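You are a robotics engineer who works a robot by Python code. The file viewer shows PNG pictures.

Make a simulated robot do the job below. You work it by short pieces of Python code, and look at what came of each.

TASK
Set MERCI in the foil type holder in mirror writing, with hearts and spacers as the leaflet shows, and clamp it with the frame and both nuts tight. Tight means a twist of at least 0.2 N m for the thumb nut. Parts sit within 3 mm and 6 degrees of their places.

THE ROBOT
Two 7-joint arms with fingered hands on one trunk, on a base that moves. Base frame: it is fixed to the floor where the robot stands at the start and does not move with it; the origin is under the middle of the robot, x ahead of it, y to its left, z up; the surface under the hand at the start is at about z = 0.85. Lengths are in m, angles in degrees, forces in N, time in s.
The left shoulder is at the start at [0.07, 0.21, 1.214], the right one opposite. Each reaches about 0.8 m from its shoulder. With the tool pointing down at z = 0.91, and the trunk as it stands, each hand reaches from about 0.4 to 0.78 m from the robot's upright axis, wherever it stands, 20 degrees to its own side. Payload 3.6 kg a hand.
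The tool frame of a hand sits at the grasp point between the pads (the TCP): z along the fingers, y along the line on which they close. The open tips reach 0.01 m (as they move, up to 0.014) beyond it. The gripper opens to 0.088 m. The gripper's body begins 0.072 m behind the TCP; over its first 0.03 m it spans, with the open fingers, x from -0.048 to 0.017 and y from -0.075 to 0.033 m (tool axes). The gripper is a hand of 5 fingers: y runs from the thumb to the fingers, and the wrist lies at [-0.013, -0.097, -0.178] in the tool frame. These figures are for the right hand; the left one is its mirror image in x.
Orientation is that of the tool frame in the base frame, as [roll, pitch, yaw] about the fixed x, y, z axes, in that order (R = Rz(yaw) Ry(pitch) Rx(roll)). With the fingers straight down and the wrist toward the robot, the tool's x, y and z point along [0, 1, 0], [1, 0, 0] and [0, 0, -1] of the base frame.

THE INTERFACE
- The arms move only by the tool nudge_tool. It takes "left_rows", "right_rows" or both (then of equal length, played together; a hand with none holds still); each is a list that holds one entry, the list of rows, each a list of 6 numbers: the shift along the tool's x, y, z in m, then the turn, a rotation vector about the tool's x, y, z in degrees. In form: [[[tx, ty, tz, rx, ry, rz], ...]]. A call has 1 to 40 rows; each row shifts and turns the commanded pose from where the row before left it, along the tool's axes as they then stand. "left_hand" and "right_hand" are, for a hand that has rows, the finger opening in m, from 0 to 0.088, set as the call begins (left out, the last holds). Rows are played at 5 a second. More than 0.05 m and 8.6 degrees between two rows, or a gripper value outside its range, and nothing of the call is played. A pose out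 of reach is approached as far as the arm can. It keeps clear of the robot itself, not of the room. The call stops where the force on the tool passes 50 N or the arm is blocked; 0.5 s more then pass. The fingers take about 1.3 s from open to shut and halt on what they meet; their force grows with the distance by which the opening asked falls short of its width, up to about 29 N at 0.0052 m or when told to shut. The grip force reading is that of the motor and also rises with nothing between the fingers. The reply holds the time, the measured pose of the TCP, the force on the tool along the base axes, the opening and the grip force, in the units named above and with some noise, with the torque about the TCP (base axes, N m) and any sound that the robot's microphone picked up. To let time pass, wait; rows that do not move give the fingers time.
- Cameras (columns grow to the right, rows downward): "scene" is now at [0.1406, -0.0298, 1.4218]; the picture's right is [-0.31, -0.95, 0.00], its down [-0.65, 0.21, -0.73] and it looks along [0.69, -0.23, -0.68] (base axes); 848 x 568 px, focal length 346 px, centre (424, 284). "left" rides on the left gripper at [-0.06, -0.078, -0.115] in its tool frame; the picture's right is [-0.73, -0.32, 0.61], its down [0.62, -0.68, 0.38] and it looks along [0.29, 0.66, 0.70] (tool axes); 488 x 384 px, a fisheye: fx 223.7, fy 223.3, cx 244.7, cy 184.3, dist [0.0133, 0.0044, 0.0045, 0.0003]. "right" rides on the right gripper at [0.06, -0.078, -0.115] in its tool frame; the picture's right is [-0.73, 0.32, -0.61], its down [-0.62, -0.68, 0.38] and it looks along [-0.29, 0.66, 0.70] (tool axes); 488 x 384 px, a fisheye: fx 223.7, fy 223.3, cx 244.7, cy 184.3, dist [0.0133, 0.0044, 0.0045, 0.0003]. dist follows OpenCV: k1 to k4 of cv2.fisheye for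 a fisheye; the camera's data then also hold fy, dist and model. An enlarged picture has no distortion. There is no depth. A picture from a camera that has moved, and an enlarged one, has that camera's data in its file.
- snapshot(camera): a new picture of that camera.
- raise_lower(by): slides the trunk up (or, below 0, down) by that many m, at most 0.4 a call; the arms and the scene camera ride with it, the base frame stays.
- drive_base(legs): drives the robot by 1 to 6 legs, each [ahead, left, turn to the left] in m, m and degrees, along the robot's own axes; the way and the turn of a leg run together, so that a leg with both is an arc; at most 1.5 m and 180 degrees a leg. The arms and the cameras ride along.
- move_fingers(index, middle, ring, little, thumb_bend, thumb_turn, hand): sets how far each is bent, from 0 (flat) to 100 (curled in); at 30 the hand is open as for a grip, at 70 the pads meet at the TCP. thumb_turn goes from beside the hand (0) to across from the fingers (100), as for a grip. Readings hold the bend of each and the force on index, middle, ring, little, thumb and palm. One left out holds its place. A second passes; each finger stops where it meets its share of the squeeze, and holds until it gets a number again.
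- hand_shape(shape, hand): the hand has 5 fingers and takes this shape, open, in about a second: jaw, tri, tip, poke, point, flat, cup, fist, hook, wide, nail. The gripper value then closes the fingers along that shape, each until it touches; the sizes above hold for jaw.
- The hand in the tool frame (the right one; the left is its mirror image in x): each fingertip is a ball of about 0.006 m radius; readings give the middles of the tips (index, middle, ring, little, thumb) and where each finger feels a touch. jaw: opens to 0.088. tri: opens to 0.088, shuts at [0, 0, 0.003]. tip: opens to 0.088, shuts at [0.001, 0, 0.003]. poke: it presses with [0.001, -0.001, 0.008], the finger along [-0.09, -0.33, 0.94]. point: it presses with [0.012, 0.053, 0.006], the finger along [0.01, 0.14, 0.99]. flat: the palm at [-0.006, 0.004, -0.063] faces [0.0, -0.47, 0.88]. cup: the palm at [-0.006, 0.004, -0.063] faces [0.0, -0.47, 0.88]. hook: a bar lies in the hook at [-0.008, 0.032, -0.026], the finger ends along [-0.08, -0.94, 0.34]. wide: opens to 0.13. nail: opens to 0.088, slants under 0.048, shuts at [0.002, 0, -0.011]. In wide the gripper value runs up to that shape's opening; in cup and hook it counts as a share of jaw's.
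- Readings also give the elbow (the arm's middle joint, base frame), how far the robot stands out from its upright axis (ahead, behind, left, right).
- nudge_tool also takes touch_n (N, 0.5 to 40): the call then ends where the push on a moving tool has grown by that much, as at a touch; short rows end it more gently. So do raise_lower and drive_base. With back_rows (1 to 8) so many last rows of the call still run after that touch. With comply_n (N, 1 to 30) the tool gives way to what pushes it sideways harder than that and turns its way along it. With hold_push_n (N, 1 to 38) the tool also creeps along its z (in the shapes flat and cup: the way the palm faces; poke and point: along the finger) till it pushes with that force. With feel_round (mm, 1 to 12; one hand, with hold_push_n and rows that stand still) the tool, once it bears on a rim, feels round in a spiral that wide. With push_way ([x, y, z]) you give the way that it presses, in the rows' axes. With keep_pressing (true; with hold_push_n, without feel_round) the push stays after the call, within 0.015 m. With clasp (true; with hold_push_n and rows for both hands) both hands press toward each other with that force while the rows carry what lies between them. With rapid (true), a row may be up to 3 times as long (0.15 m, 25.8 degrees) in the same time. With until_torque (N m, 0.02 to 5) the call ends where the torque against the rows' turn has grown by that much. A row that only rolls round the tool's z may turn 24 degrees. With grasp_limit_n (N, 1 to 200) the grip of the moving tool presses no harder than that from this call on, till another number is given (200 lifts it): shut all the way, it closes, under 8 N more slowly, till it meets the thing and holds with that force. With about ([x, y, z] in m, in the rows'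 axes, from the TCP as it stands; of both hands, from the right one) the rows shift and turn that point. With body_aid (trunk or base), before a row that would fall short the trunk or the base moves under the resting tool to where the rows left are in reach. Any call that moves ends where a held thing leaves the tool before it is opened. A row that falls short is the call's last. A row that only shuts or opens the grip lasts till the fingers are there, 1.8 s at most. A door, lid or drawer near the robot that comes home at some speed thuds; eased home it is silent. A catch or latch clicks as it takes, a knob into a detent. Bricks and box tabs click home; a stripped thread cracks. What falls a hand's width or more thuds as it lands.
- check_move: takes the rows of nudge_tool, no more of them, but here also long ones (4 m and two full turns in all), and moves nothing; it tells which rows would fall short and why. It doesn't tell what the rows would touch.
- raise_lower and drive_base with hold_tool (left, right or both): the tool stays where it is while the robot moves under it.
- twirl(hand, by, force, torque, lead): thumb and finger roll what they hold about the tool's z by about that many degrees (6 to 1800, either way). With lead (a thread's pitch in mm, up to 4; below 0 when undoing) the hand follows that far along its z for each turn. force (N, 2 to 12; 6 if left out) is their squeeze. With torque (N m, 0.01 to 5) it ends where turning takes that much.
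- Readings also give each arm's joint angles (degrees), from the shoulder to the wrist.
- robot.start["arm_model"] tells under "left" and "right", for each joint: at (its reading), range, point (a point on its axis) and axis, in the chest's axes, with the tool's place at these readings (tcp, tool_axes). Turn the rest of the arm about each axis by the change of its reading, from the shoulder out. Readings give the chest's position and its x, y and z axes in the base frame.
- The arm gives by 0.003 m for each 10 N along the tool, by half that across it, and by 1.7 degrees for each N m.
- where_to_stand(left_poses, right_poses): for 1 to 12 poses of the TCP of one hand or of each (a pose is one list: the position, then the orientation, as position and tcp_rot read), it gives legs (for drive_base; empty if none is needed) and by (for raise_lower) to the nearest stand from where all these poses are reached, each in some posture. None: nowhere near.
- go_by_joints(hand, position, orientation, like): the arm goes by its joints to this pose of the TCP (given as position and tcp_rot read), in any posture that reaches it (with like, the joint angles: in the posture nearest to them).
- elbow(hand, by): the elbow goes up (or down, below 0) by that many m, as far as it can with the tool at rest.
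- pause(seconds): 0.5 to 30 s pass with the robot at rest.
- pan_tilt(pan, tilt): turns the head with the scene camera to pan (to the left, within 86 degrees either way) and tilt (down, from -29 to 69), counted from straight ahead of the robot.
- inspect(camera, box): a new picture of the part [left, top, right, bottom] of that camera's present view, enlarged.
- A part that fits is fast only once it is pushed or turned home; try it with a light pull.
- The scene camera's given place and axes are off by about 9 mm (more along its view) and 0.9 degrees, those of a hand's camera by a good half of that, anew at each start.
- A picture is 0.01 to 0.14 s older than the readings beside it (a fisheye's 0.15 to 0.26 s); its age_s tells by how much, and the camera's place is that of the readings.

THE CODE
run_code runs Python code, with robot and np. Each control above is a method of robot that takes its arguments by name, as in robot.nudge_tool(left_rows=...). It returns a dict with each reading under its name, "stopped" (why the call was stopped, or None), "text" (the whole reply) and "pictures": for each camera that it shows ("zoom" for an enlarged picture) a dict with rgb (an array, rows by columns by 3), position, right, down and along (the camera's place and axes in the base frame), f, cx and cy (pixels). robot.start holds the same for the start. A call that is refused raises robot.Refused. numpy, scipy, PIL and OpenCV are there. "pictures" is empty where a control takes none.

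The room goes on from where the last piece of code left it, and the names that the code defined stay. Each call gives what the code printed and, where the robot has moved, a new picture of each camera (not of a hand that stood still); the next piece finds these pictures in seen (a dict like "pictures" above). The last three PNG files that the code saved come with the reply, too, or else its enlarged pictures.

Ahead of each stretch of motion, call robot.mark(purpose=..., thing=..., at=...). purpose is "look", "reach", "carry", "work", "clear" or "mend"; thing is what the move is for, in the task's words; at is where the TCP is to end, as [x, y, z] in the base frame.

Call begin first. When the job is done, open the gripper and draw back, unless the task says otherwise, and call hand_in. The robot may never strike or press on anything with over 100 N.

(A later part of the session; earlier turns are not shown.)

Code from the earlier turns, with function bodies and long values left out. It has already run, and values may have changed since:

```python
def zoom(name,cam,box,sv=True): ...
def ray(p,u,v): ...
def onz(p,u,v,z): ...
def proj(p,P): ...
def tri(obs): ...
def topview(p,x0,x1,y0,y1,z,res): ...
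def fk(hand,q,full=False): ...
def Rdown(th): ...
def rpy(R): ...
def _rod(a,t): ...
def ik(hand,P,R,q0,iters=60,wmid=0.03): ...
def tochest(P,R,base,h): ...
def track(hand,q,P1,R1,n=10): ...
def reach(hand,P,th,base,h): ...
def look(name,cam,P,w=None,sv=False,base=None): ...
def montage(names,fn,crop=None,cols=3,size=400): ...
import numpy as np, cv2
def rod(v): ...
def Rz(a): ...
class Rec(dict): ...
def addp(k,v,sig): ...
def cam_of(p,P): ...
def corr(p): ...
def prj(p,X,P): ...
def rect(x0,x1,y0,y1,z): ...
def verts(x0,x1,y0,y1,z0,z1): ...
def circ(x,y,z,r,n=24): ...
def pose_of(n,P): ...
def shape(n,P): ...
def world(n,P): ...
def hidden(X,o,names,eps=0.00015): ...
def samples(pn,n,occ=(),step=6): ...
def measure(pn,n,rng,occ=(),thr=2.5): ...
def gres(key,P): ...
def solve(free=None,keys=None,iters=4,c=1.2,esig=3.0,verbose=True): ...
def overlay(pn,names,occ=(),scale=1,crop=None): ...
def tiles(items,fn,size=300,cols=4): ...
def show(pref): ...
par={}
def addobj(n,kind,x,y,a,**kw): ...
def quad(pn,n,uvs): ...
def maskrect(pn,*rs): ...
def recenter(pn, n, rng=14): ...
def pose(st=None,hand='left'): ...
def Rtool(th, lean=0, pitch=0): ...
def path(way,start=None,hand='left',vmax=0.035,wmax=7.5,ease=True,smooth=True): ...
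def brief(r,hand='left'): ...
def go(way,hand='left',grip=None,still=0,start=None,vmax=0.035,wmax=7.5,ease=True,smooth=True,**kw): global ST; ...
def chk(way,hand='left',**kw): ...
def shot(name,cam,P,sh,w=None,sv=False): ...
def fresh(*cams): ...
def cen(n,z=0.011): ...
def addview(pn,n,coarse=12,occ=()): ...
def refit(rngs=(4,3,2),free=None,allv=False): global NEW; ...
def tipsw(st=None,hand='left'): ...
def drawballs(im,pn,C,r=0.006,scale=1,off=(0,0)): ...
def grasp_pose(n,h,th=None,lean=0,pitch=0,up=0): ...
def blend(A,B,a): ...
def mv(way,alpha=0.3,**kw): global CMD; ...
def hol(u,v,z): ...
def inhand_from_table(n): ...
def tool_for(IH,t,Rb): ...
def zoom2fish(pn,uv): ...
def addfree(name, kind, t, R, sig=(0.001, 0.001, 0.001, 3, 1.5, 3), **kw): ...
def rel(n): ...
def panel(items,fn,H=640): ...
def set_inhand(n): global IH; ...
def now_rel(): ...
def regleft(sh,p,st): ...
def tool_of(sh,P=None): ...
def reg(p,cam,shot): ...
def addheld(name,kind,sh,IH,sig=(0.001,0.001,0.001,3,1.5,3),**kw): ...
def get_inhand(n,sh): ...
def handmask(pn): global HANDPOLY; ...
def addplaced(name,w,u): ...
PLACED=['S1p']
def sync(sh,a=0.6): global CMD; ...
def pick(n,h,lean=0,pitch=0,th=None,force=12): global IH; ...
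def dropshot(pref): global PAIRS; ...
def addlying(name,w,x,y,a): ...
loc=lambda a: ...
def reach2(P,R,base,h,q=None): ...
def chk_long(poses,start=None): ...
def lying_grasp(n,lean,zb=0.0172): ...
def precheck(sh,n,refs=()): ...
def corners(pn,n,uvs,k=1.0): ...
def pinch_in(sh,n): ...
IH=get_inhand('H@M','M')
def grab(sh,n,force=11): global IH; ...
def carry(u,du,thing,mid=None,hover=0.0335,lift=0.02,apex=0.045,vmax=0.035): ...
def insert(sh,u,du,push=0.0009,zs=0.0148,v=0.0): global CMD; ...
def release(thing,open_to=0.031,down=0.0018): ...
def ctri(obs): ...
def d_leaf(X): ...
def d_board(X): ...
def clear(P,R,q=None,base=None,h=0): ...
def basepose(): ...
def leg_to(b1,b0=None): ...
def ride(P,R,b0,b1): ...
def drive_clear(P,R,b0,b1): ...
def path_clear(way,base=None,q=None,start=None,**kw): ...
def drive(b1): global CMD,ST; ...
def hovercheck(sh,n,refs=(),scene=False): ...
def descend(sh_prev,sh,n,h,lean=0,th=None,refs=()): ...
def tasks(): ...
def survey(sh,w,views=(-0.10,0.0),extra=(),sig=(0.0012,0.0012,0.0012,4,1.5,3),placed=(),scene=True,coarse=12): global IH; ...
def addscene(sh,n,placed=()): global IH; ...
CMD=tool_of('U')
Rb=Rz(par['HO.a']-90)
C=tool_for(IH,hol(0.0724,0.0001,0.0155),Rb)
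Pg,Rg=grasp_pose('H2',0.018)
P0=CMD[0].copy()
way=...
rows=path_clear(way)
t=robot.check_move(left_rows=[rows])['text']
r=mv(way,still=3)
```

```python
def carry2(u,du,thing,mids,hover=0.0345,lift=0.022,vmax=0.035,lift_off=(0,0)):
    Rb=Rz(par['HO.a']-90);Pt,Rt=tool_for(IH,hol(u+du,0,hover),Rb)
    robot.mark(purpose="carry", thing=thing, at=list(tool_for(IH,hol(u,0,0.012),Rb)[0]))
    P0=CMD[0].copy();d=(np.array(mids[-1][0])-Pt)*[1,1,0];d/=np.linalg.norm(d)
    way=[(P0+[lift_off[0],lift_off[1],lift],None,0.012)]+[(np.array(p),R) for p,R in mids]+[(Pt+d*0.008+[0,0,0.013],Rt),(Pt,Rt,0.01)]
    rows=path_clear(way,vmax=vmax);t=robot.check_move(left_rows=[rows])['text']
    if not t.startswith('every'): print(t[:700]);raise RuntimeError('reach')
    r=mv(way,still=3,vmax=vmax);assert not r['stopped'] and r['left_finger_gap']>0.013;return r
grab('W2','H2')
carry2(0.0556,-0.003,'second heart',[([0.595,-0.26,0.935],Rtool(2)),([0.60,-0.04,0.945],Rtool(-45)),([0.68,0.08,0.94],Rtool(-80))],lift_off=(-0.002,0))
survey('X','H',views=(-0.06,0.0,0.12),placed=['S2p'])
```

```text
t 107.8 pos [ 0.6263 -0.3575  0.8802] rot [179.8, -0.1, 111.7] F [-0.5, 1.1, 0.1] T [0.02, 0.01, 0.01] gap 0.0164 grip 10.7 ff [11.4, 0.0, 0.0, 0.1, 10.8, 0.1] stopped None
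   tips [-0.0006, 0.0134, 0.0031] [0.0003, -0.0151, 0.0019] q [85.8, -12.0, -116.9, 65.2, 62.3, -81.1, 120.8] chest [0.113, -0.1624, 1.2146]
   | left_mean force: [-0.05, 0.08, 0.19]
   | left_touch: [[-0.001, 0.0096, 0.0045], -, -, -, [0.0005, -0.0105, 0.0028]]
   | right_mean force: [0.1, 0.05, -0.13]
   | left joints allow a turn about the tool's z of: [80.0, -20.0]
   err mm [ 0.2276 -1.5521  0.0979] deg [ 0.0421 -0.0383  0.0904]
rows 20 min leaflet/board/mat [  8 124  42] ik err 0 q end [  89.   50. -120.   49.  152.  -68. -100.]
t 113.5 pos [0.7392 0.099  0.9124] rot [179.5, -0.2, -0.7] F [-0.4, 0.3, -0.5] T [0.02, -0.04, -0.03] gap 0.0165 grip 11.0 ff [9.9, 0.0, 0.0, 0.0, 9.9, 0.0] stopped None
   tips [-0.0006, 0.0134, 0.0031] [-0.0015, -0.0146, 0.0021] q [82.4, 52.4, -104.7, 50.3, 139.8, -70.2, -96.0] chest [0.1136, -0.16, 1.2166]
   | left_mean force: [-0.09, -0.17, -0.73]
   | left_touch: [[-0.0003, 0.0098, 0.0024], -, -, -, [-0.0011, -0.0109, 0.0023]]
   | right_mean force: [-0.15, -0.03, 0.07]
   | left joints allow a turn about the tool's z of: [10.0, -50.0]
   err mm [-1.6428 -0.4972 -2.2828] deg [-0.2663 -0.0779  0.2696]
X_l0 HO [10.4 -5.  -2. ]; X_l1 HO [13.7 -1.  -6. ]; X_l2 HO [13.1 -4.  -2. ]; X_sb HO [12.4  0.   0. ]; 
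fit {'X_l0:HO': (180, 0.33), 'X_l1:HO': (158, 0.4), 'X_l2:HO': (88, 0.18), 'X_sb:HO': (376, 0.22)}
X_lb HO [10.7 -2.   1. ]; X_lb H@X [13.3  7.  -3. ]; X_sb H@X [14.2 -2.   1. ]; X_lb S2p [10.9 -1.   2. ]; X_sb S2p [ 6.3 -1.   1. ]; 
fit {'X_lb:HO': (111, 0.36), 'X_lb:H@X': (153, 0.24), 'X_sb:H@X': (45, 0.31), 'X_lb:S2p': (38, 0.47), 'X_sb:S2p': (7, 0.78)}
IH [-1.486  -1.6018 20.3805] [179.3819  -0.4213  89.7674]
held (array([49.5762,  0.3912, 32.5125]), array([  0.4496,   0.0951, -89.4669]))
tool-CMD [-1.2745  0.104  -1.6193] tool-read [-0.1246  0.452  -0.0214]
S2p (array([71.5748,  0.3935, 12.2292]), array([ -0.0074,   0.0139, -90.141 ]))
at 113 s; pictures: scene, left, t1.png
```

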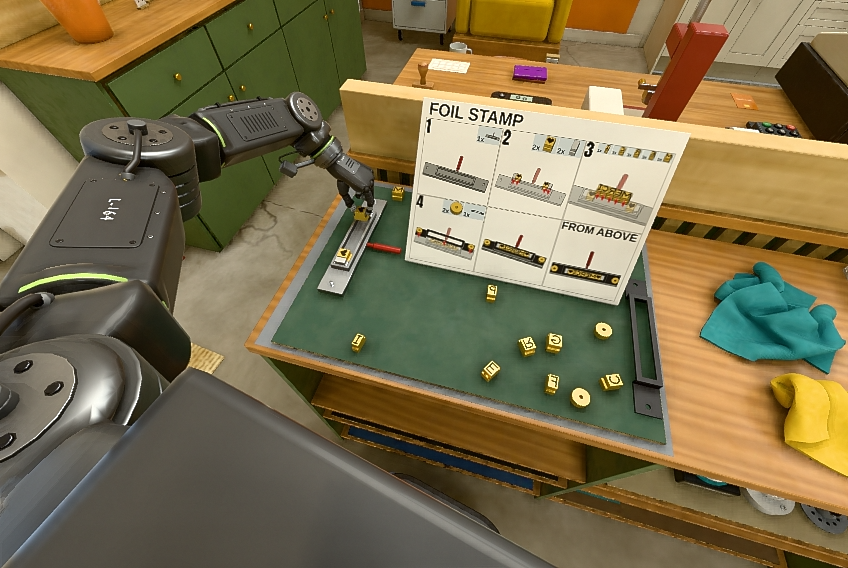

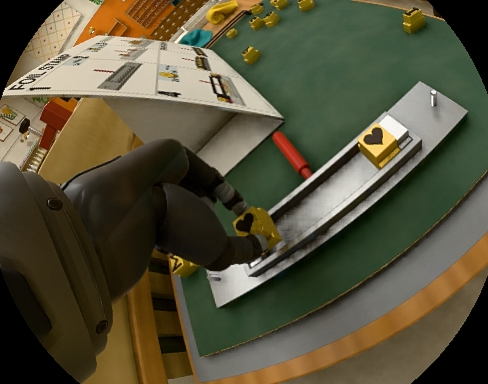

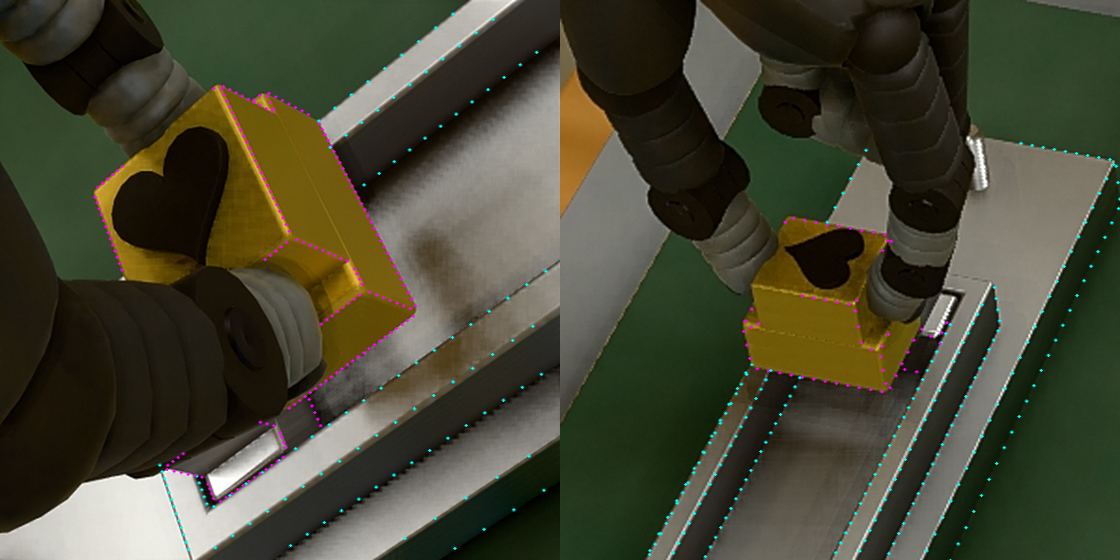

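```python
r=insert('X',0.0556,-0.0028,push=0.0014,zs=0.0152,v=0.00015)
def survey2(sh,w,**kw):
    kw.setdefault('sig',(0.0007,0.0007,0.0007,2,1,1.5));survey(sh,w,**kw)
survey2('Y','H',views=(-0.06,0.0,0.12))
```

```text
t 116.0 pos [0.7456 0.0985 0.8965] rot [179.6, -0.6, -1.3] F [-2.4, -0.3, -0.3] T [0.01, 0.02, 0.0] gap 0.0169 grip 11.2 ff [10.3, 0.0, 0.0, 0.0, 10.5, 0.0] stopped None
   tips [-0.0006, 0.0134, 0.0031] [-0.0015, -0.0146, 0.0021] q [79.3, 49.0, -103.2, 44.1, 140.5, -71.2, -99.4] chest [0.1134, -0.1601, 1.2166]
   | left_mean force: [-1.3, 0.0, -0.75]
   | left_touch: [[-0.0013, 0.0096, 0.0032], -, -, -, [-0.0016, -0.0114, 0.002]]
   | right_mean force: [0.24, 0.36, -0.05]
   | left joints allow a turn about the tool's z of: [10.0, -50.0]
   err mm [-0.719  -0.5287  1.4256] deg [0.0192 0.0193 0.0124]
   block in holder [56.2838 -0.3857 16.6265] tilt [ 0.0197 -0.0188] yaw -89.99
Y_l0 HO [10.3 -4.  -1. ]; Y_l1 HO [14.1 -6.  -2. ]; Y_l2 HO [14.2 -4.   0. ]; Y_sb HO [12.7  0.  -1. ]; 
fit {'Y_l0:HO': (166, 0.63), 'Y_l1:HO': (132, 0.31), 'Y_l2:HO': (74, 0.32), 'Y_sb:HO': (385, 0.24)}
Y_lb HO [11.2 -1.   0. ]; Y_lb H@Y [10.6  1.  -1. ]; Y_sb H@Y [13.5  1.   1. ]; 
fit {'Y_lb:HO': (110, 0.52), 'Y_lb:H@Y': (122, 0.26), 'Y_sb:H@Y': (35, 0.34)}
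IH [-1.8754 -1.5141 20.5972] [178.1859  -0.4558  89.7468]
held (array([55.6349, -0.1988, 15.9593]), array([  1.293 ,  -0.1077, -90.0187]))
tool-CMD [-0.9485 -0.2698  0.975 ] tool-read [-0.2295  0.2589 -0.4506]
at 116 s; pictures: scene, left, t1.png
```

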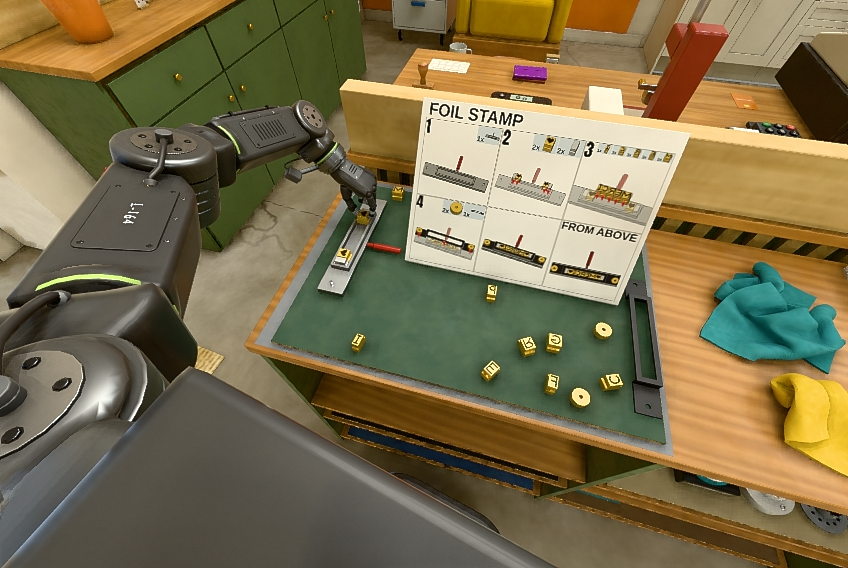

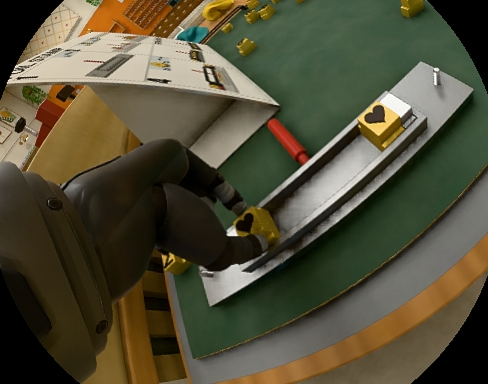

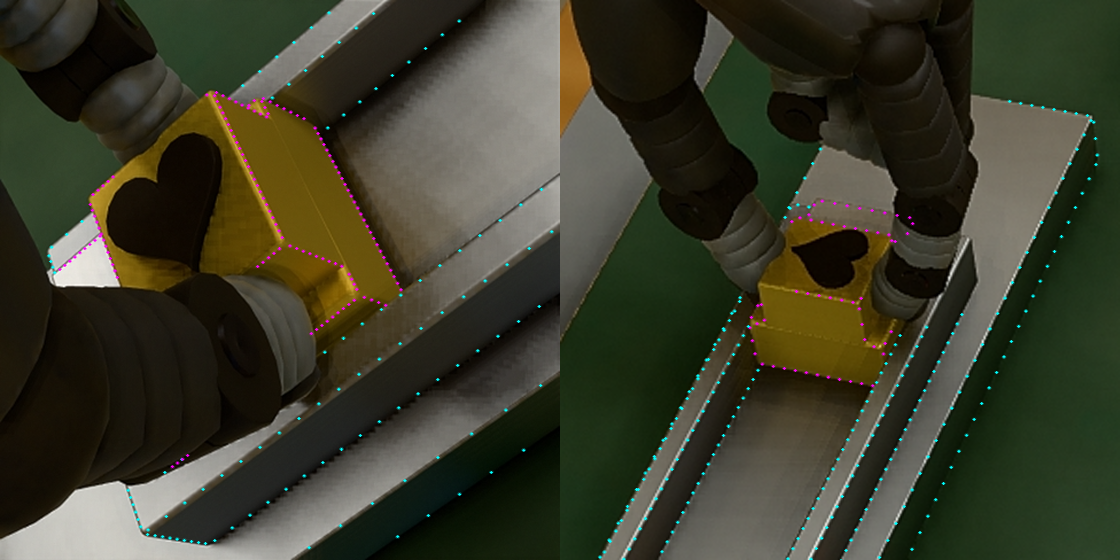

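```python
release('second heart',open_to=0.030,down=0.0012)
sync('Y',0.3);addplaced('H2p','H',0.0556);PLACED.append('H2p')
for lean in (-11,-14,-17):
    print(lean,clear(*grasp_pose('M',0.018,lean=lean)),reach2(hol(-0.03,0,0.058),Rtool(-91,lean),basepose(),0),reach2(hol(-0.034,0,0.035),Rtool(-91,lean),basepose(),0))
LM=-14
Pg,Rg=grasp_pose('M',0.018,lean=LM);P0=CMD[0].copy()
way=[(P0+[0,0,0.022],None,0.012),(np.array([0.785,0.10,0.935]),Rtool(-48,-8)),(np.array([0.84,0.082,0.925]),Rtool(-8,LM)),(Pg+[-0.002,0.004,0.022],Rg,0.015)]
rows=path_clear(way);t=robot.check_move(left_rows=[rows])['text'];print(t[:300])
chk_long([(w[0],w[1] if w[1] is not None else CMD[1]) for w in way]+[(Pg,Rg),(np.array([0.84,0.082,0.925]),Rtool(-8,LM)),(np.array([0.74,0.11,0.94]),Rtool(-55,LM)),(hol(-0.03,0,0.058),Rtool(-91,LM)),(hol(-0.034,0,0.035),Rtool(-91,LM))])
```

```text
t 116.9 pos [0.7449 0.0982 0.8949] rot [179.6, -0.6, -1.3] F [-2.0, 0.1, -0.9] T [0.0, 0.0, 0.0] gap 0.0167 grip 10.7 ff [10.3, 0.0, 0.0, 0.0, 10.7, 0.1] stopped None
   tips [-0.0006, 0.0134, 0.0031] [-0.0015, -0.0146, 0.0021] q [79.1, 48.8, -103.1, 43.7, 140.5, -71.2, -99.6] chest [0.1131, -0.1601, 1.2166]
   | left_touch: [[-0.0005, 0.01, 0.0032], -, -, -, [0.0, -0.0113, 0.0032]]
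   | left joints allow a turn about the tool's z of: [10.0, -50.0]
   err mm [-1.419  -0.8287  1.0256] deg [0.0192 0.0193 0.0124]
t 118.6 pos [0.7453 0.098  0.8949] rot [179.6, -0.6, -1.3] F [0.6, -0.1, -0.4] T [0.02, 0.02, 0.05] gap 0.0302 grip 0.1 ff [0.0, 0.1, 0.1, 0.0, 0.0, 0.0] stopped None
   tips [0.0001, 0.0212, 0.0032] [-0.0001, -0.0219, 0.0028] q [79.2, 48.9, -103.1, 43.8, 140.5, -71.2, -99.5] chest [0.1136, -0.1602, 1.2166]
   | left_mean force: [-0.37, 0.15, -0.13]
   | right_mean force: [0.04, 0.11, 0.21]
   | left joints allow a turn about the tool's z of: [10.0, -50.0]
   err mm [-1.019  -1.0287  1.0256] deg [0.0192 0.0193 0.0124]
-11 (13, 20, 15, 34) (array([  85.,   63., -108.,   70.,  137.,  -72.,  -84.]), 0) (array([  82.,   62., -108.,   69.,  137.,  -70.,  -86.]), 0)
-14 (18, 20, 15, 34) (array([  85.,   61., -108.,   66.,  138.,  -75.,  -83.]), 0) (array([  82.,   60., -108.,   65.,  138.,  -73.,  -86.]), 0)
-17 (23, 20, 15, 33) (array([  84.,   59., -108.,   62.,  139.,  -79.,  -83.]), 0) (array([  81.,   58., -108.,   61.,  140.,  -77.,  -85.]), 0)
rows 17 min leaflet/board/mat [16 17 56] ik err 0 q end [  96.   39. -142.   56.  127.  -17.   22.]
every row is in reach
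left fingertips at the last pose, as now bent (base frame): [[0.875, 0.059, 0.9], [0.851, 0.076, 0.94], [0.847, 0.091, 0.943], [0.846, 0.101, 0.947], [0.832, 0.058, 0.9]]
every row is in reach
at 119 s; pictures: scene, left
```

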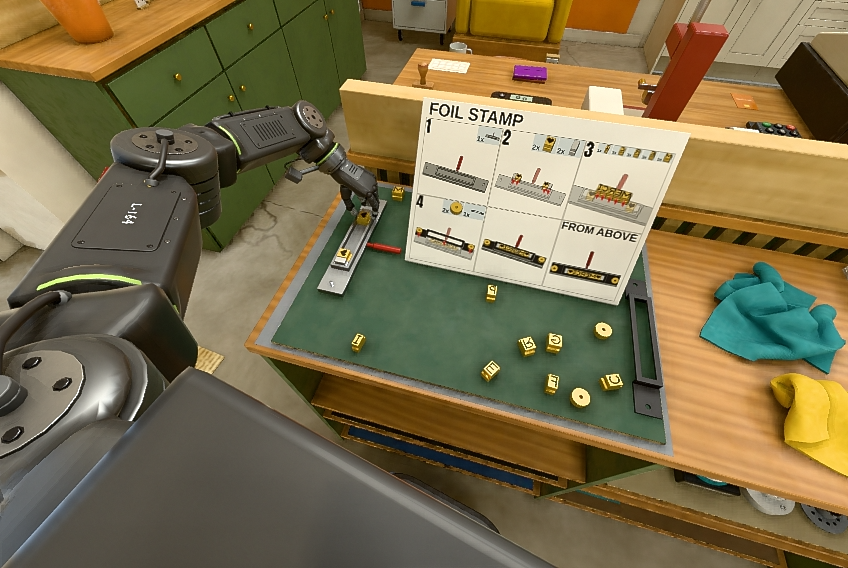

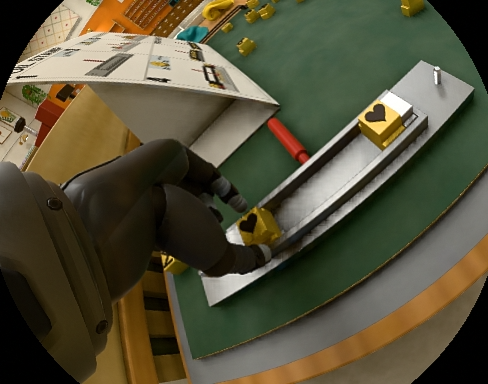

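```python
robot.mark(purpose="reach", thing="letter M", at=list(Pg))
r=mv(way,still=3,vmax=0.025);assert not r['stopped']
hovercheck('Z1','M');
z=zoom('camgap','scene',[370,110,470,220]);
panel([('Z1_l',['M'],None),('camgap',[],None)],'t1.png',H=400)
```

```text
t 122.7 pos [0.8544 0.0595 0.9047] rot [179.9, 13.8, 92.2] F [-0.3, 0.9, -0.2] T [-0.01, 0.0, 0.01] gap 0.0302 grip 0.0 ff [0.0, 0.1, 0.0, 0.0, 0.0, 0.0] stopped None
   tips [0.0001, 0.0212, 0.0032] [-0.0001, -0.0219, 0.0028] q [92.6, 42.1, -130.1, 56.6, 109.4, -20.8, 30.2] chest [0.1136, -0.1603, 1.2169]
   | left_mean force: [0.4, 0.01, -0.03]
   | right_mean force: [-0.15, 0.15, -0.1]
   | left joints allow a turn about the tool's z of: [0.0, -70.0]
   err mm [ 0.1018 -0.3427  2.4183] deg [ 0.2037 -0.0891 -0.1008]
Z1_l M [14.4  2.  -2. ]; 
fit {'Z1_l:M': (170, 0.38)}
M.x=855.92(0.14)  M.y=55.10(0.10)  M.a=2.07(0.33)
pinch centre in block (up,width,height) mm [-1.9348  3.8743 40.9619] pinch line [1.     0.0018 0.0006] tool-CMD [-0.1101 -0.1328  0.2391] tool-read [-0.1814  0.1071 -1.4537]
at 123 s; pictures: scene, left, camgap.png, t1.png
```

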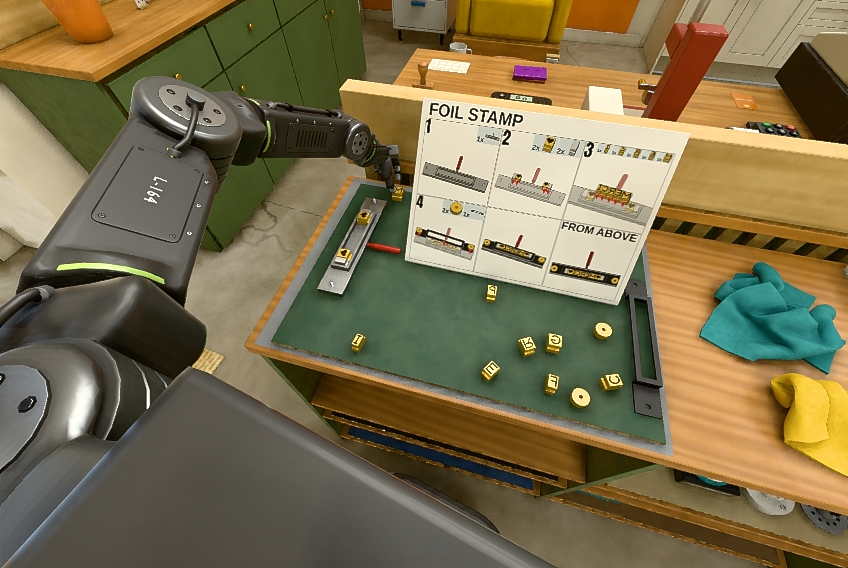

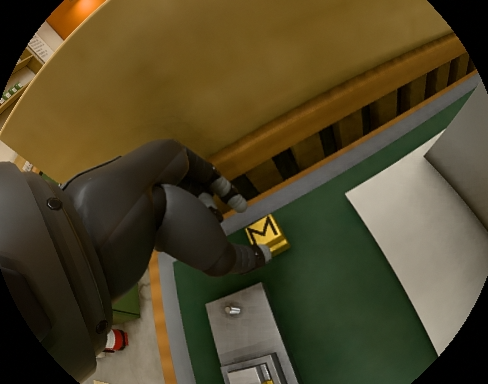

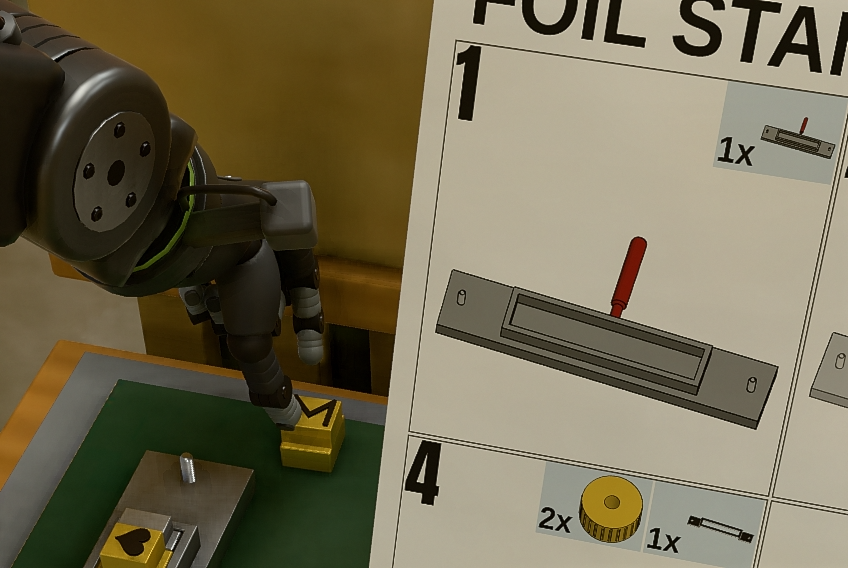

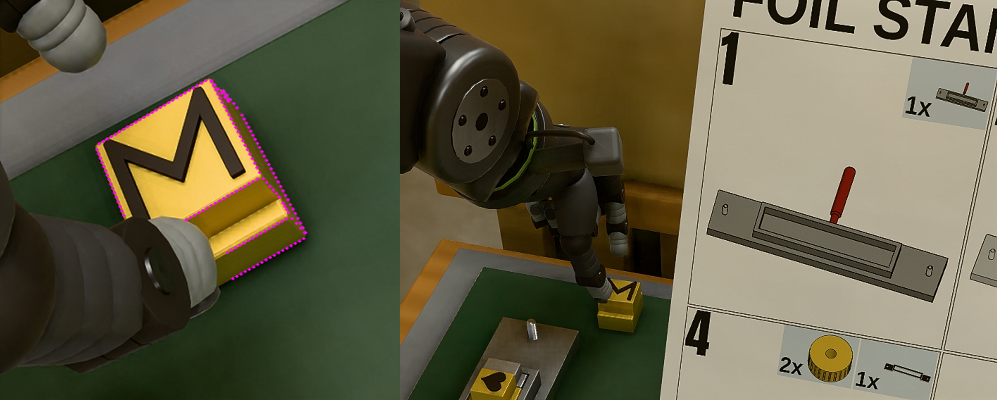

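```python
def placedcheck(sh,names,us):
    for i,u in enumerate(us):
        pn='%s_p%d'%(sh,i);shot(pn,'scene',hol(u,0,0.025),sh);handmask(pn);addview(pn,'HO',4,occ=PLACED)
        for p in PLACED: addview(pn,p,2,occ=['HO']+[q for q in PLACED if q!=p]) if p in names else None
    refit(free=lambda a:a.startswith(sh+'_scene') or a.startswith('HO.') or any(a.startswith(p+'.') for p in names))
    for p in names: print(p,rel(p))
placedcheck('Z1',['H2p','S2p','H1p'],[0.0]);show(['HO'])
c=descend('Z1','Z2','M',0.0173,lean=LM)
```

```text
Z1_p0 HO [12.7  0.   0. ]; Z1_p0 H1p [12.2  0.  -2. ]; Z1_p0 S2p [10.6  1.  -2. ]; Z1_p0 H2p [13.4  1.  -1. ]; 
fit {'Z1_p0:HO': (553, 0.26), 'Z1_p0:H1p': (39, 0.3), 'Z1_p0:S2p': (24, 0.55), 'Z1_p0:H2p': (52, 0.29)}
H2p (array([55.9466,  0.0276, 12.2373]), array([ -0.0049,   0.003 , -89.9914]))
S2p (array([71.6155,  0.4305, 12.2444]), array([ -0.0058,   0.0178, -90.0356]))
H1p (array([-55.3781,   0.4467,  12.2437]), array([  0.0065,   0.0185, -89.9422]))
HO.x=688.09(0.01)  HO.y=101.43(0.01)  HO.a=-1.08(0.01)
t 124.7 pos [0.8561 0.0556 0.8792] rot [179.9, 14.2, 92.0] F [-0.4, 0.0, 0.5] T [-0.01, 0.02, 0.01] gap 0.0302 grip 0.1 ff [0.0, 0.1, 0.0, 0.0, 0.0, 0.0] stopped None
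   tips [0.0001, 0.0212, 0.0032] [-0.0001, -0.0219, 0.0028] q [85.7, 41.0, -122.9, 51.6, 108.4, -21.2, 26.9] chest [0.1158, -0.1605, 1.2173]
   | left_mean force: [0.03, -0.07, -0.14]
   | right_mean force: [0.06, -0.1, -0.29]
   | left joints allow a turn about the tool's z of: [0.0, 0.0]
   err mm [-0.1948 -0.2147 -0.3817] deg [-0.1964 -0.104  -0.048 ]
Z2_l M [14.1  5.  -2. ]; 
fit {'Z2_l:M': (180, 0.37)}
M.x=855.92(0.07)  M.y=55.09(0.06)  M.a=2.04(0.25)
pinch centre in block (up,width,height) mm [ 0.3024  0.5836 16.2463] pinch line [1.     0.0008 0.0002] tool-CMD [ 0.2955  0.6146 -1.0178] tool-read [ 0.4709  0.8078 -0.6743]
at 125 s; pictures: scene, left, t1.png
```

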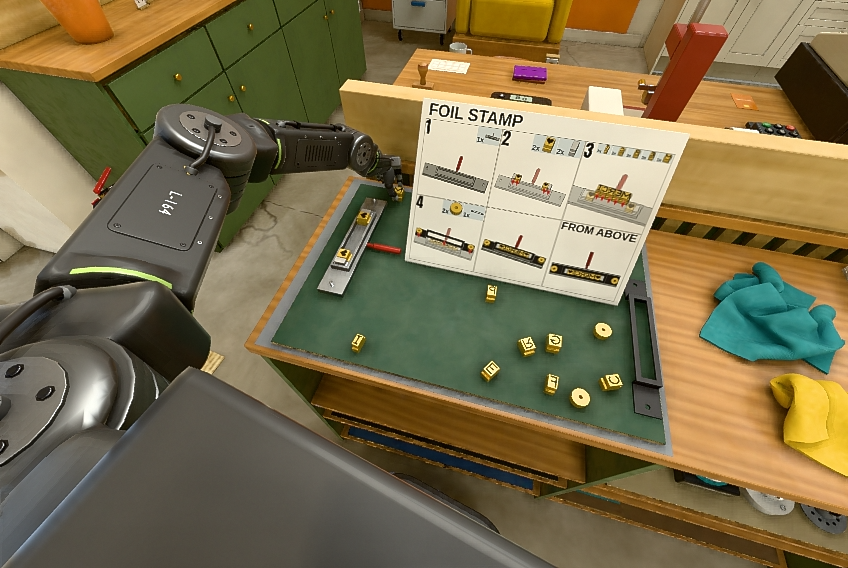

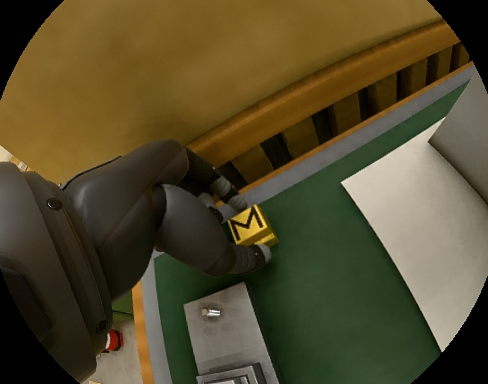

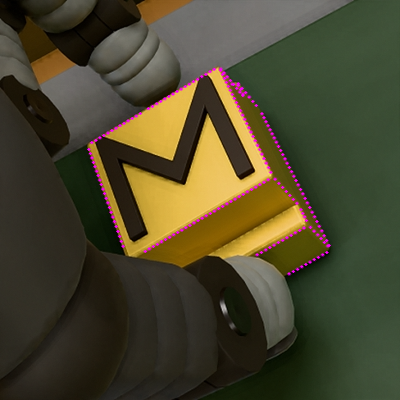

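```python
grab('Z2','M',force=11)
carry2(-0.0335,0.0035,'letter M',[([0.84,0.078,0.93],Rtool(-10,LM)),([0.76,0.105,0.945],Rtool(-52,LM)),([0.69,0.103,0.938],Rtool(-84,LM))],hover=0.036,lift_off=(-0.001,0.002),vmax=0.028)
survey('AA','M',views=(-0.10,0.06),placed=['H1p'])
```

```text
t 126.2 pos [0.8571 0.0564 0.8785] rot [179.8, 14.2, 92.0] F [-0.3, -0.1, 1.3] T [0.01, -0.06, -0.01] gap 0.0174 grip 4.4 ff [8.6, 0.1, 0.1, 0.1, 4.9, 0.0] stopped None
   tips [0.0002, 0.0127, 0.0031] [-0.0002, -0.0156, 0.0019] q [85.8, 41.1, -122.9, 51.7, 108.3, -21.2, 27.0] chest [0.1156, -0.1608, 1.2173]
   | left_mean force: [0.12, 0.13, 0.65]
   | left_touch: [[0.0003, 0.011, 0.0054], -, -, -, [0.0001, -0.011, 0.0028]]
   | right_mean force: [0.14, -0.06, 0.02]
   | left joints allow a turn about the tool's z of: [0.0, 0.0]
   err mm [ 0.6474  0.238  -0.4329] deg [-0.0701 -0.1846 -0.0313]
rows 17 min leaflet/board/mat [16 15 38] ik err 0 q end [ 78.  61. -98.  65. 133. -77. -82.]
t 130.4 pos [0.6603 0.1004 0.9148] rot [179.8, 14.4, -0.8] F [0.0, -0.5, -2.2] T [-0.02, 0.01, 0.02] gap 0.0162 grip 11.4 ff [10.3, 0.1, 0.0, 0.0, 10.6, 0.0] stopped None
   tips [-0.0008, 0.0129, 0.0028] [-0.0008, -0.0151, 0.0021] q [75.9, 60.8, -93.9, 65.0, 131.1, -78.2, -80.7] chest [0.1156, -0.16, 1.2176]
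   | left_mean force: [-0.05, -0.15, -1.24]
   | left_touch: [[-0.0005, 0.0103, 0.0028], -, -, -, [-0.0014, -0.0105, 0.0033]]
   | right_mean force: [0.3, -0.19, 0.17]
   | left joints allow a turn about the tool's z of: [0.0, -170.0]
   err mm [ 0.9184 -0.8728  0.2743] deg [-0.177   0.2106  0.2833]
AA_l0 HO [12.9  1.   2. ]; AA_l1 HO [10.1 -3.   6. ]; AA_sb HO [11.9  0.   0. ]; 
fit {'AA_l0:HO': (165, 0.35), 'AA_l1:HO': (191, 0.29), 'AA_sb:HO': (431, 0.25)}
AA_lb HO [ 8.2 -3.   1. ]; AA_lb M@AA [13.4  8.   3. ]; AA_sb M@AA [13.7 -1.   5. ]; AA_lb H1p [14. -1. -1.]; AA_sb H1p [12.1  1.  -1. ]; 
fit {'AA_lb:HO': (68, 0.61), 'AA_lb:M@AA': (150, 0.23), 'AA_sb:M@AA': (57, 0.54), 'AA_lb:H1p': (85, 0.4), 'AA_sb:H1p': (43, 0.38)}
IH [ 2.9899 -1.0962 19.9516] [-166.0634    0.1222   89.7154]
held (array([-30.3026,  -1.1865,  35.0372]), array([  0.4983,   0.2821, -89.5551]))
tool-CMD [ 0.18   -1.2426 -0.0316] tool-read [-0.4629 -0.6316 -0.2236]
H1p (array([-55.4719,   0.3416,  12.3005]), array([ -0.0012,   0.0049, -89.9269]))
at 130 s; pictures: scene, left, t1.png
```

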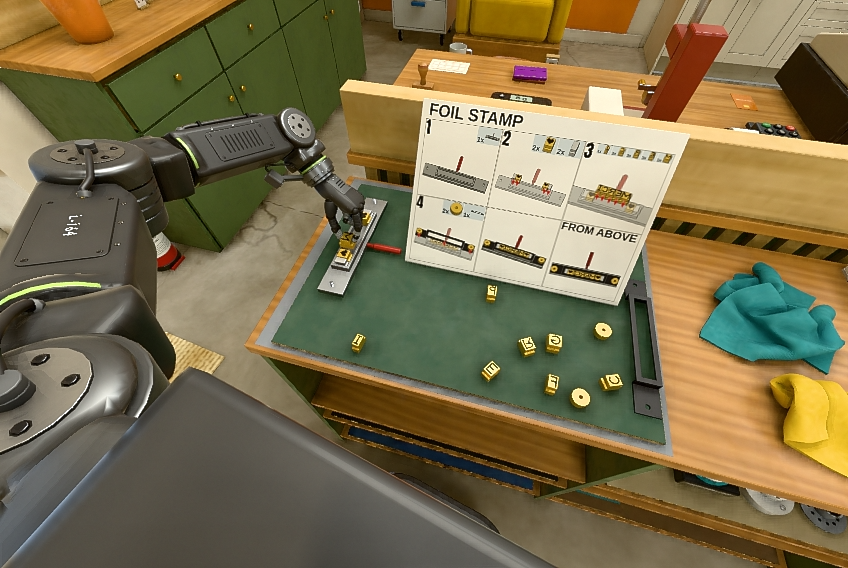

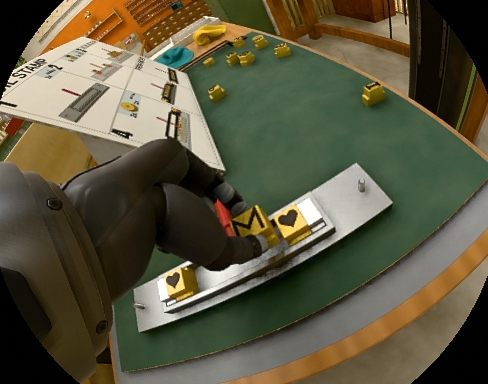

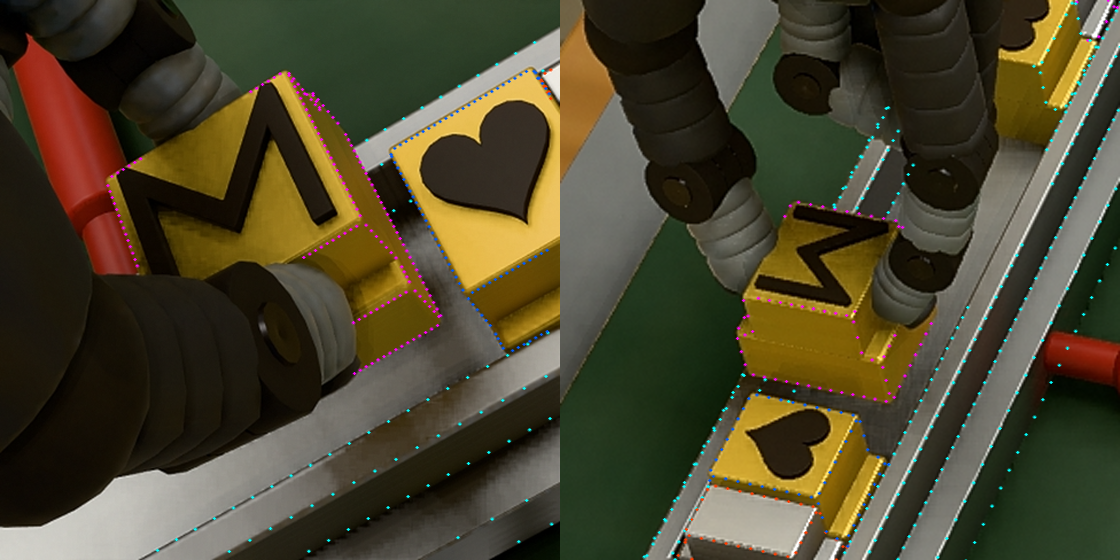

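```python
r=insert('AA',-0.0335,0.0028,push=0.0015,zs=0.0156,v=0.00015)
survey2('AB','M',views=(-0.10,0.06))
```

```text
t 133.5 pos [0.6541 0.1025 0.8972] rot [-179.7, 13.8, -1.2] F [1.1, -0.5, -1.0] T [0.0, 0.02, 0.02] gap 0.0164 grip 11.0 ff [10.9, 0.1, 0.1, 0.0, 10.4, 0.0] stopped stopped in row 12 (left hand): the force on the tool changed by as much as was asked; the commanded pose now lies on the row's line, as far along as the tool got
   tips [-0.0008, 0.0129, 0.0028] [0.0003, -0.0149, 0.0021] q [73.4, 60.7, -93.6, 65.1, 130.4, -76.1, -82.4] chest [0.1158, -0.1601, 1.2176]
   | left_mean force: [2.53, -0.44, -0.73]
   | left_touch: [[-0.0004, 0.0099, 0.0042], -, -, -, [-0.0002, -0.011, 0.0021]]
   | right_mean force: [-0.22, 0.12, -0.25]
   | left joints allow a turn about the tool's z of: [10.0, -170.0]
   | stopped in row 12 (left hand): the force on the tool changed by as much as was asked; the commanded pose now lies on the row's line, as far along as the tool got
   err mm [-0.8803  1.4172  2.0487] deg [ 0.2381 -0.1424  0.1112]
   block in holder [-35.8607   1.6311  17.6491] tilt [-0.1376 -0.2408] yaw -89.89
AB_l0 HO [12.9  3.  -4. ]; AB_l1 HO [ 9.6 -2.   1. ]; AB_sb HO [12.4  0.   0. ]; 
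fit {'AB_l0:HO': (174, 0.48), 'AB_l1:HO': (157, 0.25), 'AB_sb:HO': (424, 0.3)}
AB_lb HO [ 9.5 -3.   2. ]; AB_lb M@AB [ 9.8 -5.   2. ]; AB_sb M@AB [10.7  2.   0. ]; 
fit {'AB_lb:HO': (77, 0.66), 'AB_lb:M@AB': (86, 0.39), 'AB_sb:M@AB': (25, 0.52)}
IH [ 3.561  -0.9253 19.8922] [-166.018     0.347    89.5353]
held (array([-33.7501,   0.4238,  15.6936]), array([ -0.175 ,  -0.0453, -89.6721]))
tool-CMD [ 1.5255 -1.0566 -1.876 ] tool-read [ 1.5255 -1.0566 -1.876 ]
at 133 s; pictures: scene, left, t1.png
```

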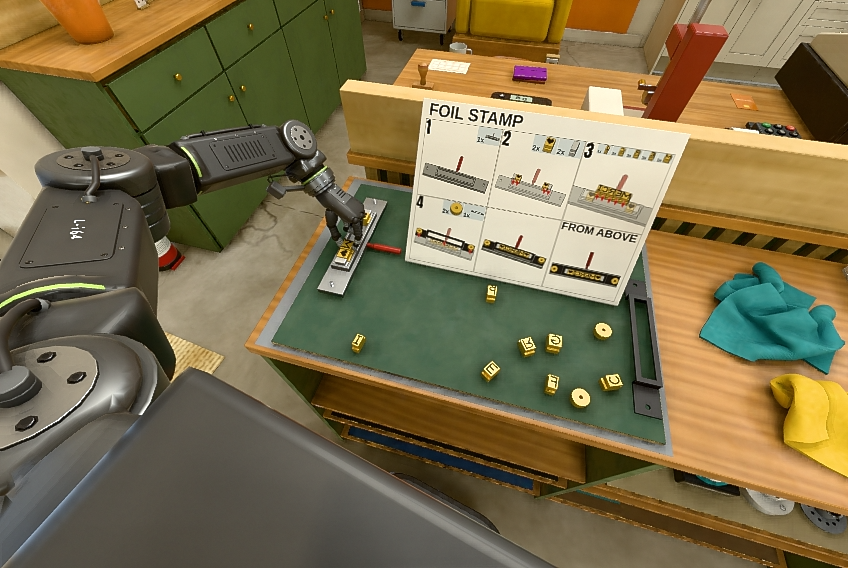

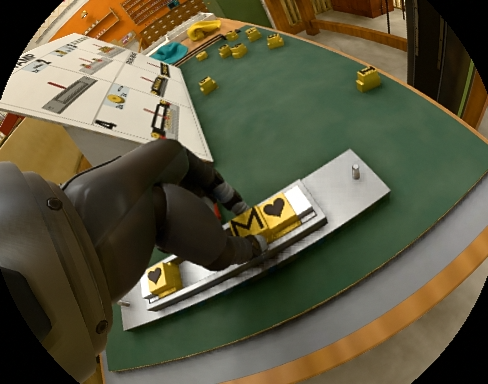

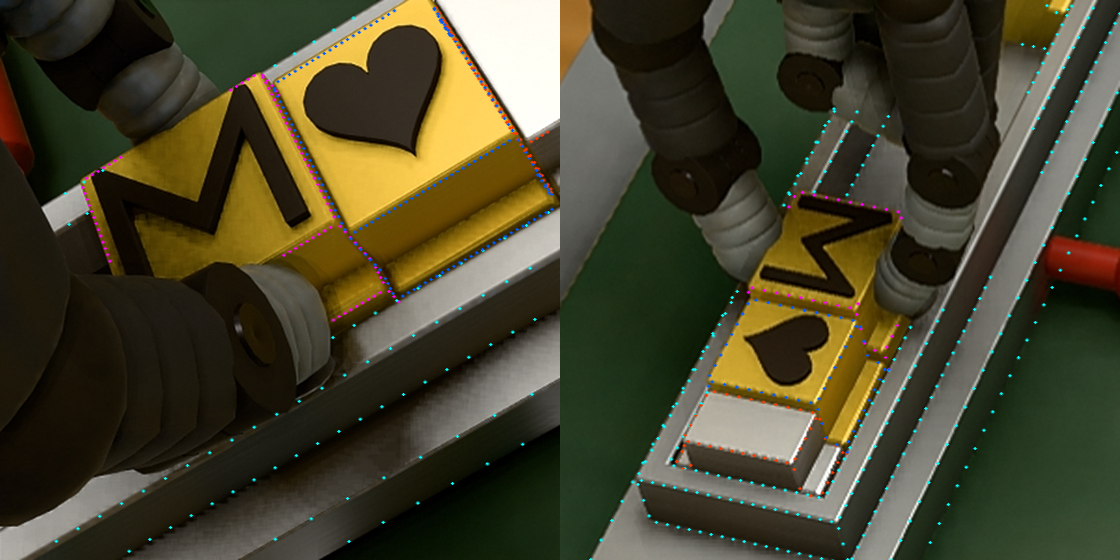

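```python
CMD=blend(CMD,tool_of('AB'),0.9)
release('letter M',open_to=0.030,down=0.0012)
addplaced('Mp','M',-0.0336);PLACED.append('Mp')
r=robot.raise_lower(by=0.055);ST=r;brief(r);CMD=(CMD[0]+[0,0,0.055],CMD[1]);CMD=blend(CMD,pose(),0.6)
Pg,Rg=grasp_pose('I',0.018)
way=[(np.array([0.56,0.06,0.945]),Rtool(-52,-5)),(Pg+[0.003,0.002,0.022],Rg)]
rows=path_clear(way);t=robot.check_move(left_rows=[rows])['text'];print(t[:600])
chk_long([(w[0],w[1]) for w in way]+[(Pg,Rg),(np.array([0.6,0.07,0.945]),Rtool(-52)),(hol(0.036,0,0.058),Rtool(-91)),(hol(0.040,0,0.035),Rtool(-91))])
```

```text
t 134.1 pos [0.654  0.1025 0.897 ] rot [-179.6, 13.7, -1.1] F [3.7, 0.2, -0.4] T [0.02, -0.01, 0.02] gap 0.0164 grip 11.3 ff [11.3, 0.0, 0.1, 0.0, 10.4, 0.0] stopped None
   tips [-0.0008, 0.0129, 0.0028] [-0.0013, -0.0149, 0.002] q [73.4, 60.8, -93.6, 65.2, 130.4, -76.1, -82.4] chest [0.1161, -0.1603, 1.2176]
   | left_touch: [[-0.0007, 0.0106, 0.0037], -, -, -, [0.0001, -0.0109, 0.0029]]
   | left joints allow a turn about the tool's z of: [10.0, -170.0]
   err mm [-1.473   0.9509  2.6884] deg [ 0.1138 -0.1109  0.0873]
t 135.8 pos [0.6543 0.1025 0.8946] rot [-179.7, 13.7, -1.2] F [0.3, -1.0, 0.4] T [0.0, 0.01, -0.01] gap 0.0294 grip 0.0 ff [0.0, 0.0, 0.0, 0.0, 0.0, 0.1] stopped None
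   tips [-0.0011, 0.0216, 0.0039] [-0.0002, -0.0209, 0.0024] q [73.3, 60.8, -93.6, 65.2, 130.4, -76.0, -82.5] chest [0.1154, -0.1601, 1.2176]
   | left_mean force: [0.59, -0.07, 0.02]
   | right_mean force: [-0.08, -0.27, -0.11]
   | left joints allow a turn about the tool's z of: [10.0, -170.0]
   err mm [-1.173   0.9509  0.2884] deg [ 0.0166 -0.1089  0.0111]
t 137.1 pos [0.6546 0.1013 0.9488] rot [-179.7, 13.7, -1.3] F [0.1, 0.3, 0.1] T [-0.01, 0.01, 0.01] gap 0.0287 grip 0.0 ff [0.0, 0.0, 0.0, 0.0, 0.0, 0.0] stopped None
   tips [-0.0001, 0.0211, 0.0038] [-0.0002, -0.0209, 0.0024] q [73.7, 60.7, -94.3, 65.2, 130.8, -75.8, -82.6] chest [0.1142, -0.1601, 1.2715]
rows 13 min leaflet/board/mat [ 86 192  56] ik err 6 q end [  64.   76. -119.  142.   -0.  -66.   99.]
every row is in reach
left fingertips at the last pose, as now bent (base frame): [[0.49, 0.012, 0.899], [0.467, 0.023, 0.942], [0.466, 0.037, 0.949], [0.467, 0.046, 0.954], [0.448, 0.018, 0.9]]
every row is in reach
at 137 s; pictures: scene, right, left
```

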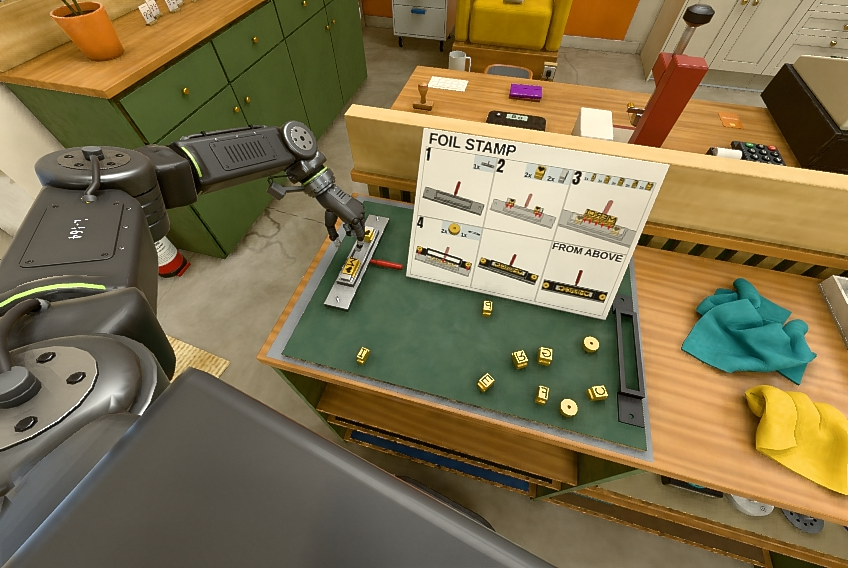

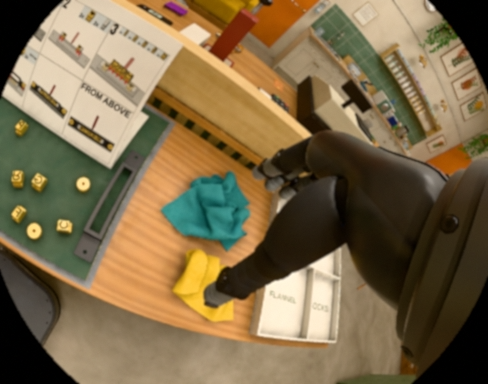

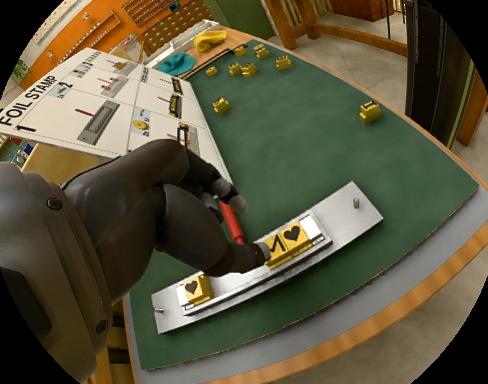

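```python
robot.mark(purpose="reach", thing="letter I", at=list(Pg))
r=mv(way,grip=0.033,still=3);assert not r['stopped']
hovercheck('AC1','I')
c=descend('AC1','AC2','I',0.0178)
```

```text
t 140.3 pos [0.468  0.013  0.9025] rot [180.0, 0.0, 81.3] F [0.0, 0.0, 0.0] T [-0.01, 0.02, 0.01] gap 0.0317 grip 0.0 ff [0.1, 0.0, 0.1, 0.0, 0.1, 0.2] stopped None
   tips [0.0002, 0.0225, 0.0035] [-0.0001, -0.0232, 0.0021] q [55.1, 76.8, -109.4, 143.2, -0.8, -67.6, 97.2] chest [0.1129, -0.1607, 1.2735]
   | left_mean force: [0.07, 0.36, -0.01]
   | right_mean force: [-0.13, -0.07, -0.1]
   | left joints allow a turn about the tool's z of: [40.0, -10.0]
   err mm [-0.7269 -2.1252  0.1321] deg [-0.     -0.      0.2473]
AC1_l I [13.7 11.  -1. ]; 
fit {'AC1_l:I': (156, 0.39)}
I.x=465.33(0.03)  I.y=13.18(0.03)  I.a=-8.89(0.19)
pinch centre in block (up,width,height) mm [ 2.8496  1.9115 40.6071] pinch line [1.     0.0043 0.0007] tool-CMD [0.3231 0.0812 0.5678] tool-read [0.832  1.5688 0.4753]
t 142.3 pos [0.4654 0.014  0.8802] rot [180.0, 0.1, 80.9] F [-0.2, 0.4, 0.5] T [-0.02, 0.03, -0.05] gap 0.0317 grip 0.0 ff [0.1, 0.1, 0.0, 0.1, 0.0, 0.1] stopped None
   tips [0.0002, 0.0225, 0.0035] [-0.0001, -0.0232, 0.0021] q [52.3, 74.5, -110.2, 139.9, -4.4, -66.6, 99.3] chest [0.1129, -0.1608, 1.2735]
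   | left_mean force: [0.28, 0.36, -0.04]
   | right_mean force: [0.06, -0.07, 0.14]
   | left joints allow a turn about the tool's z of: [50.0, -10.0]
   err mm [-0.3234  0.879   0.0321] deg [-0.0988  0.0156 -0.2081]
AC2_l I [13.5  3.   3. ]; 
fit {'AC2_l:I': (161, 0.28)}
I.x=465.33(0.03)  I.y=13.18(0.03)  I.a=-8.88(0.17)
pinch centre in block (up,width,height) mm [ 0.0729  0.386  18.1335] pinch line [ 1.     -0.0035 -0.001 ] tool-CMD [0.1654 0.2823 0.3299] tool-read [ 0.4565 -0.5088  0.301 ]
at 142 s; pictures: scene, left, t1.png
```

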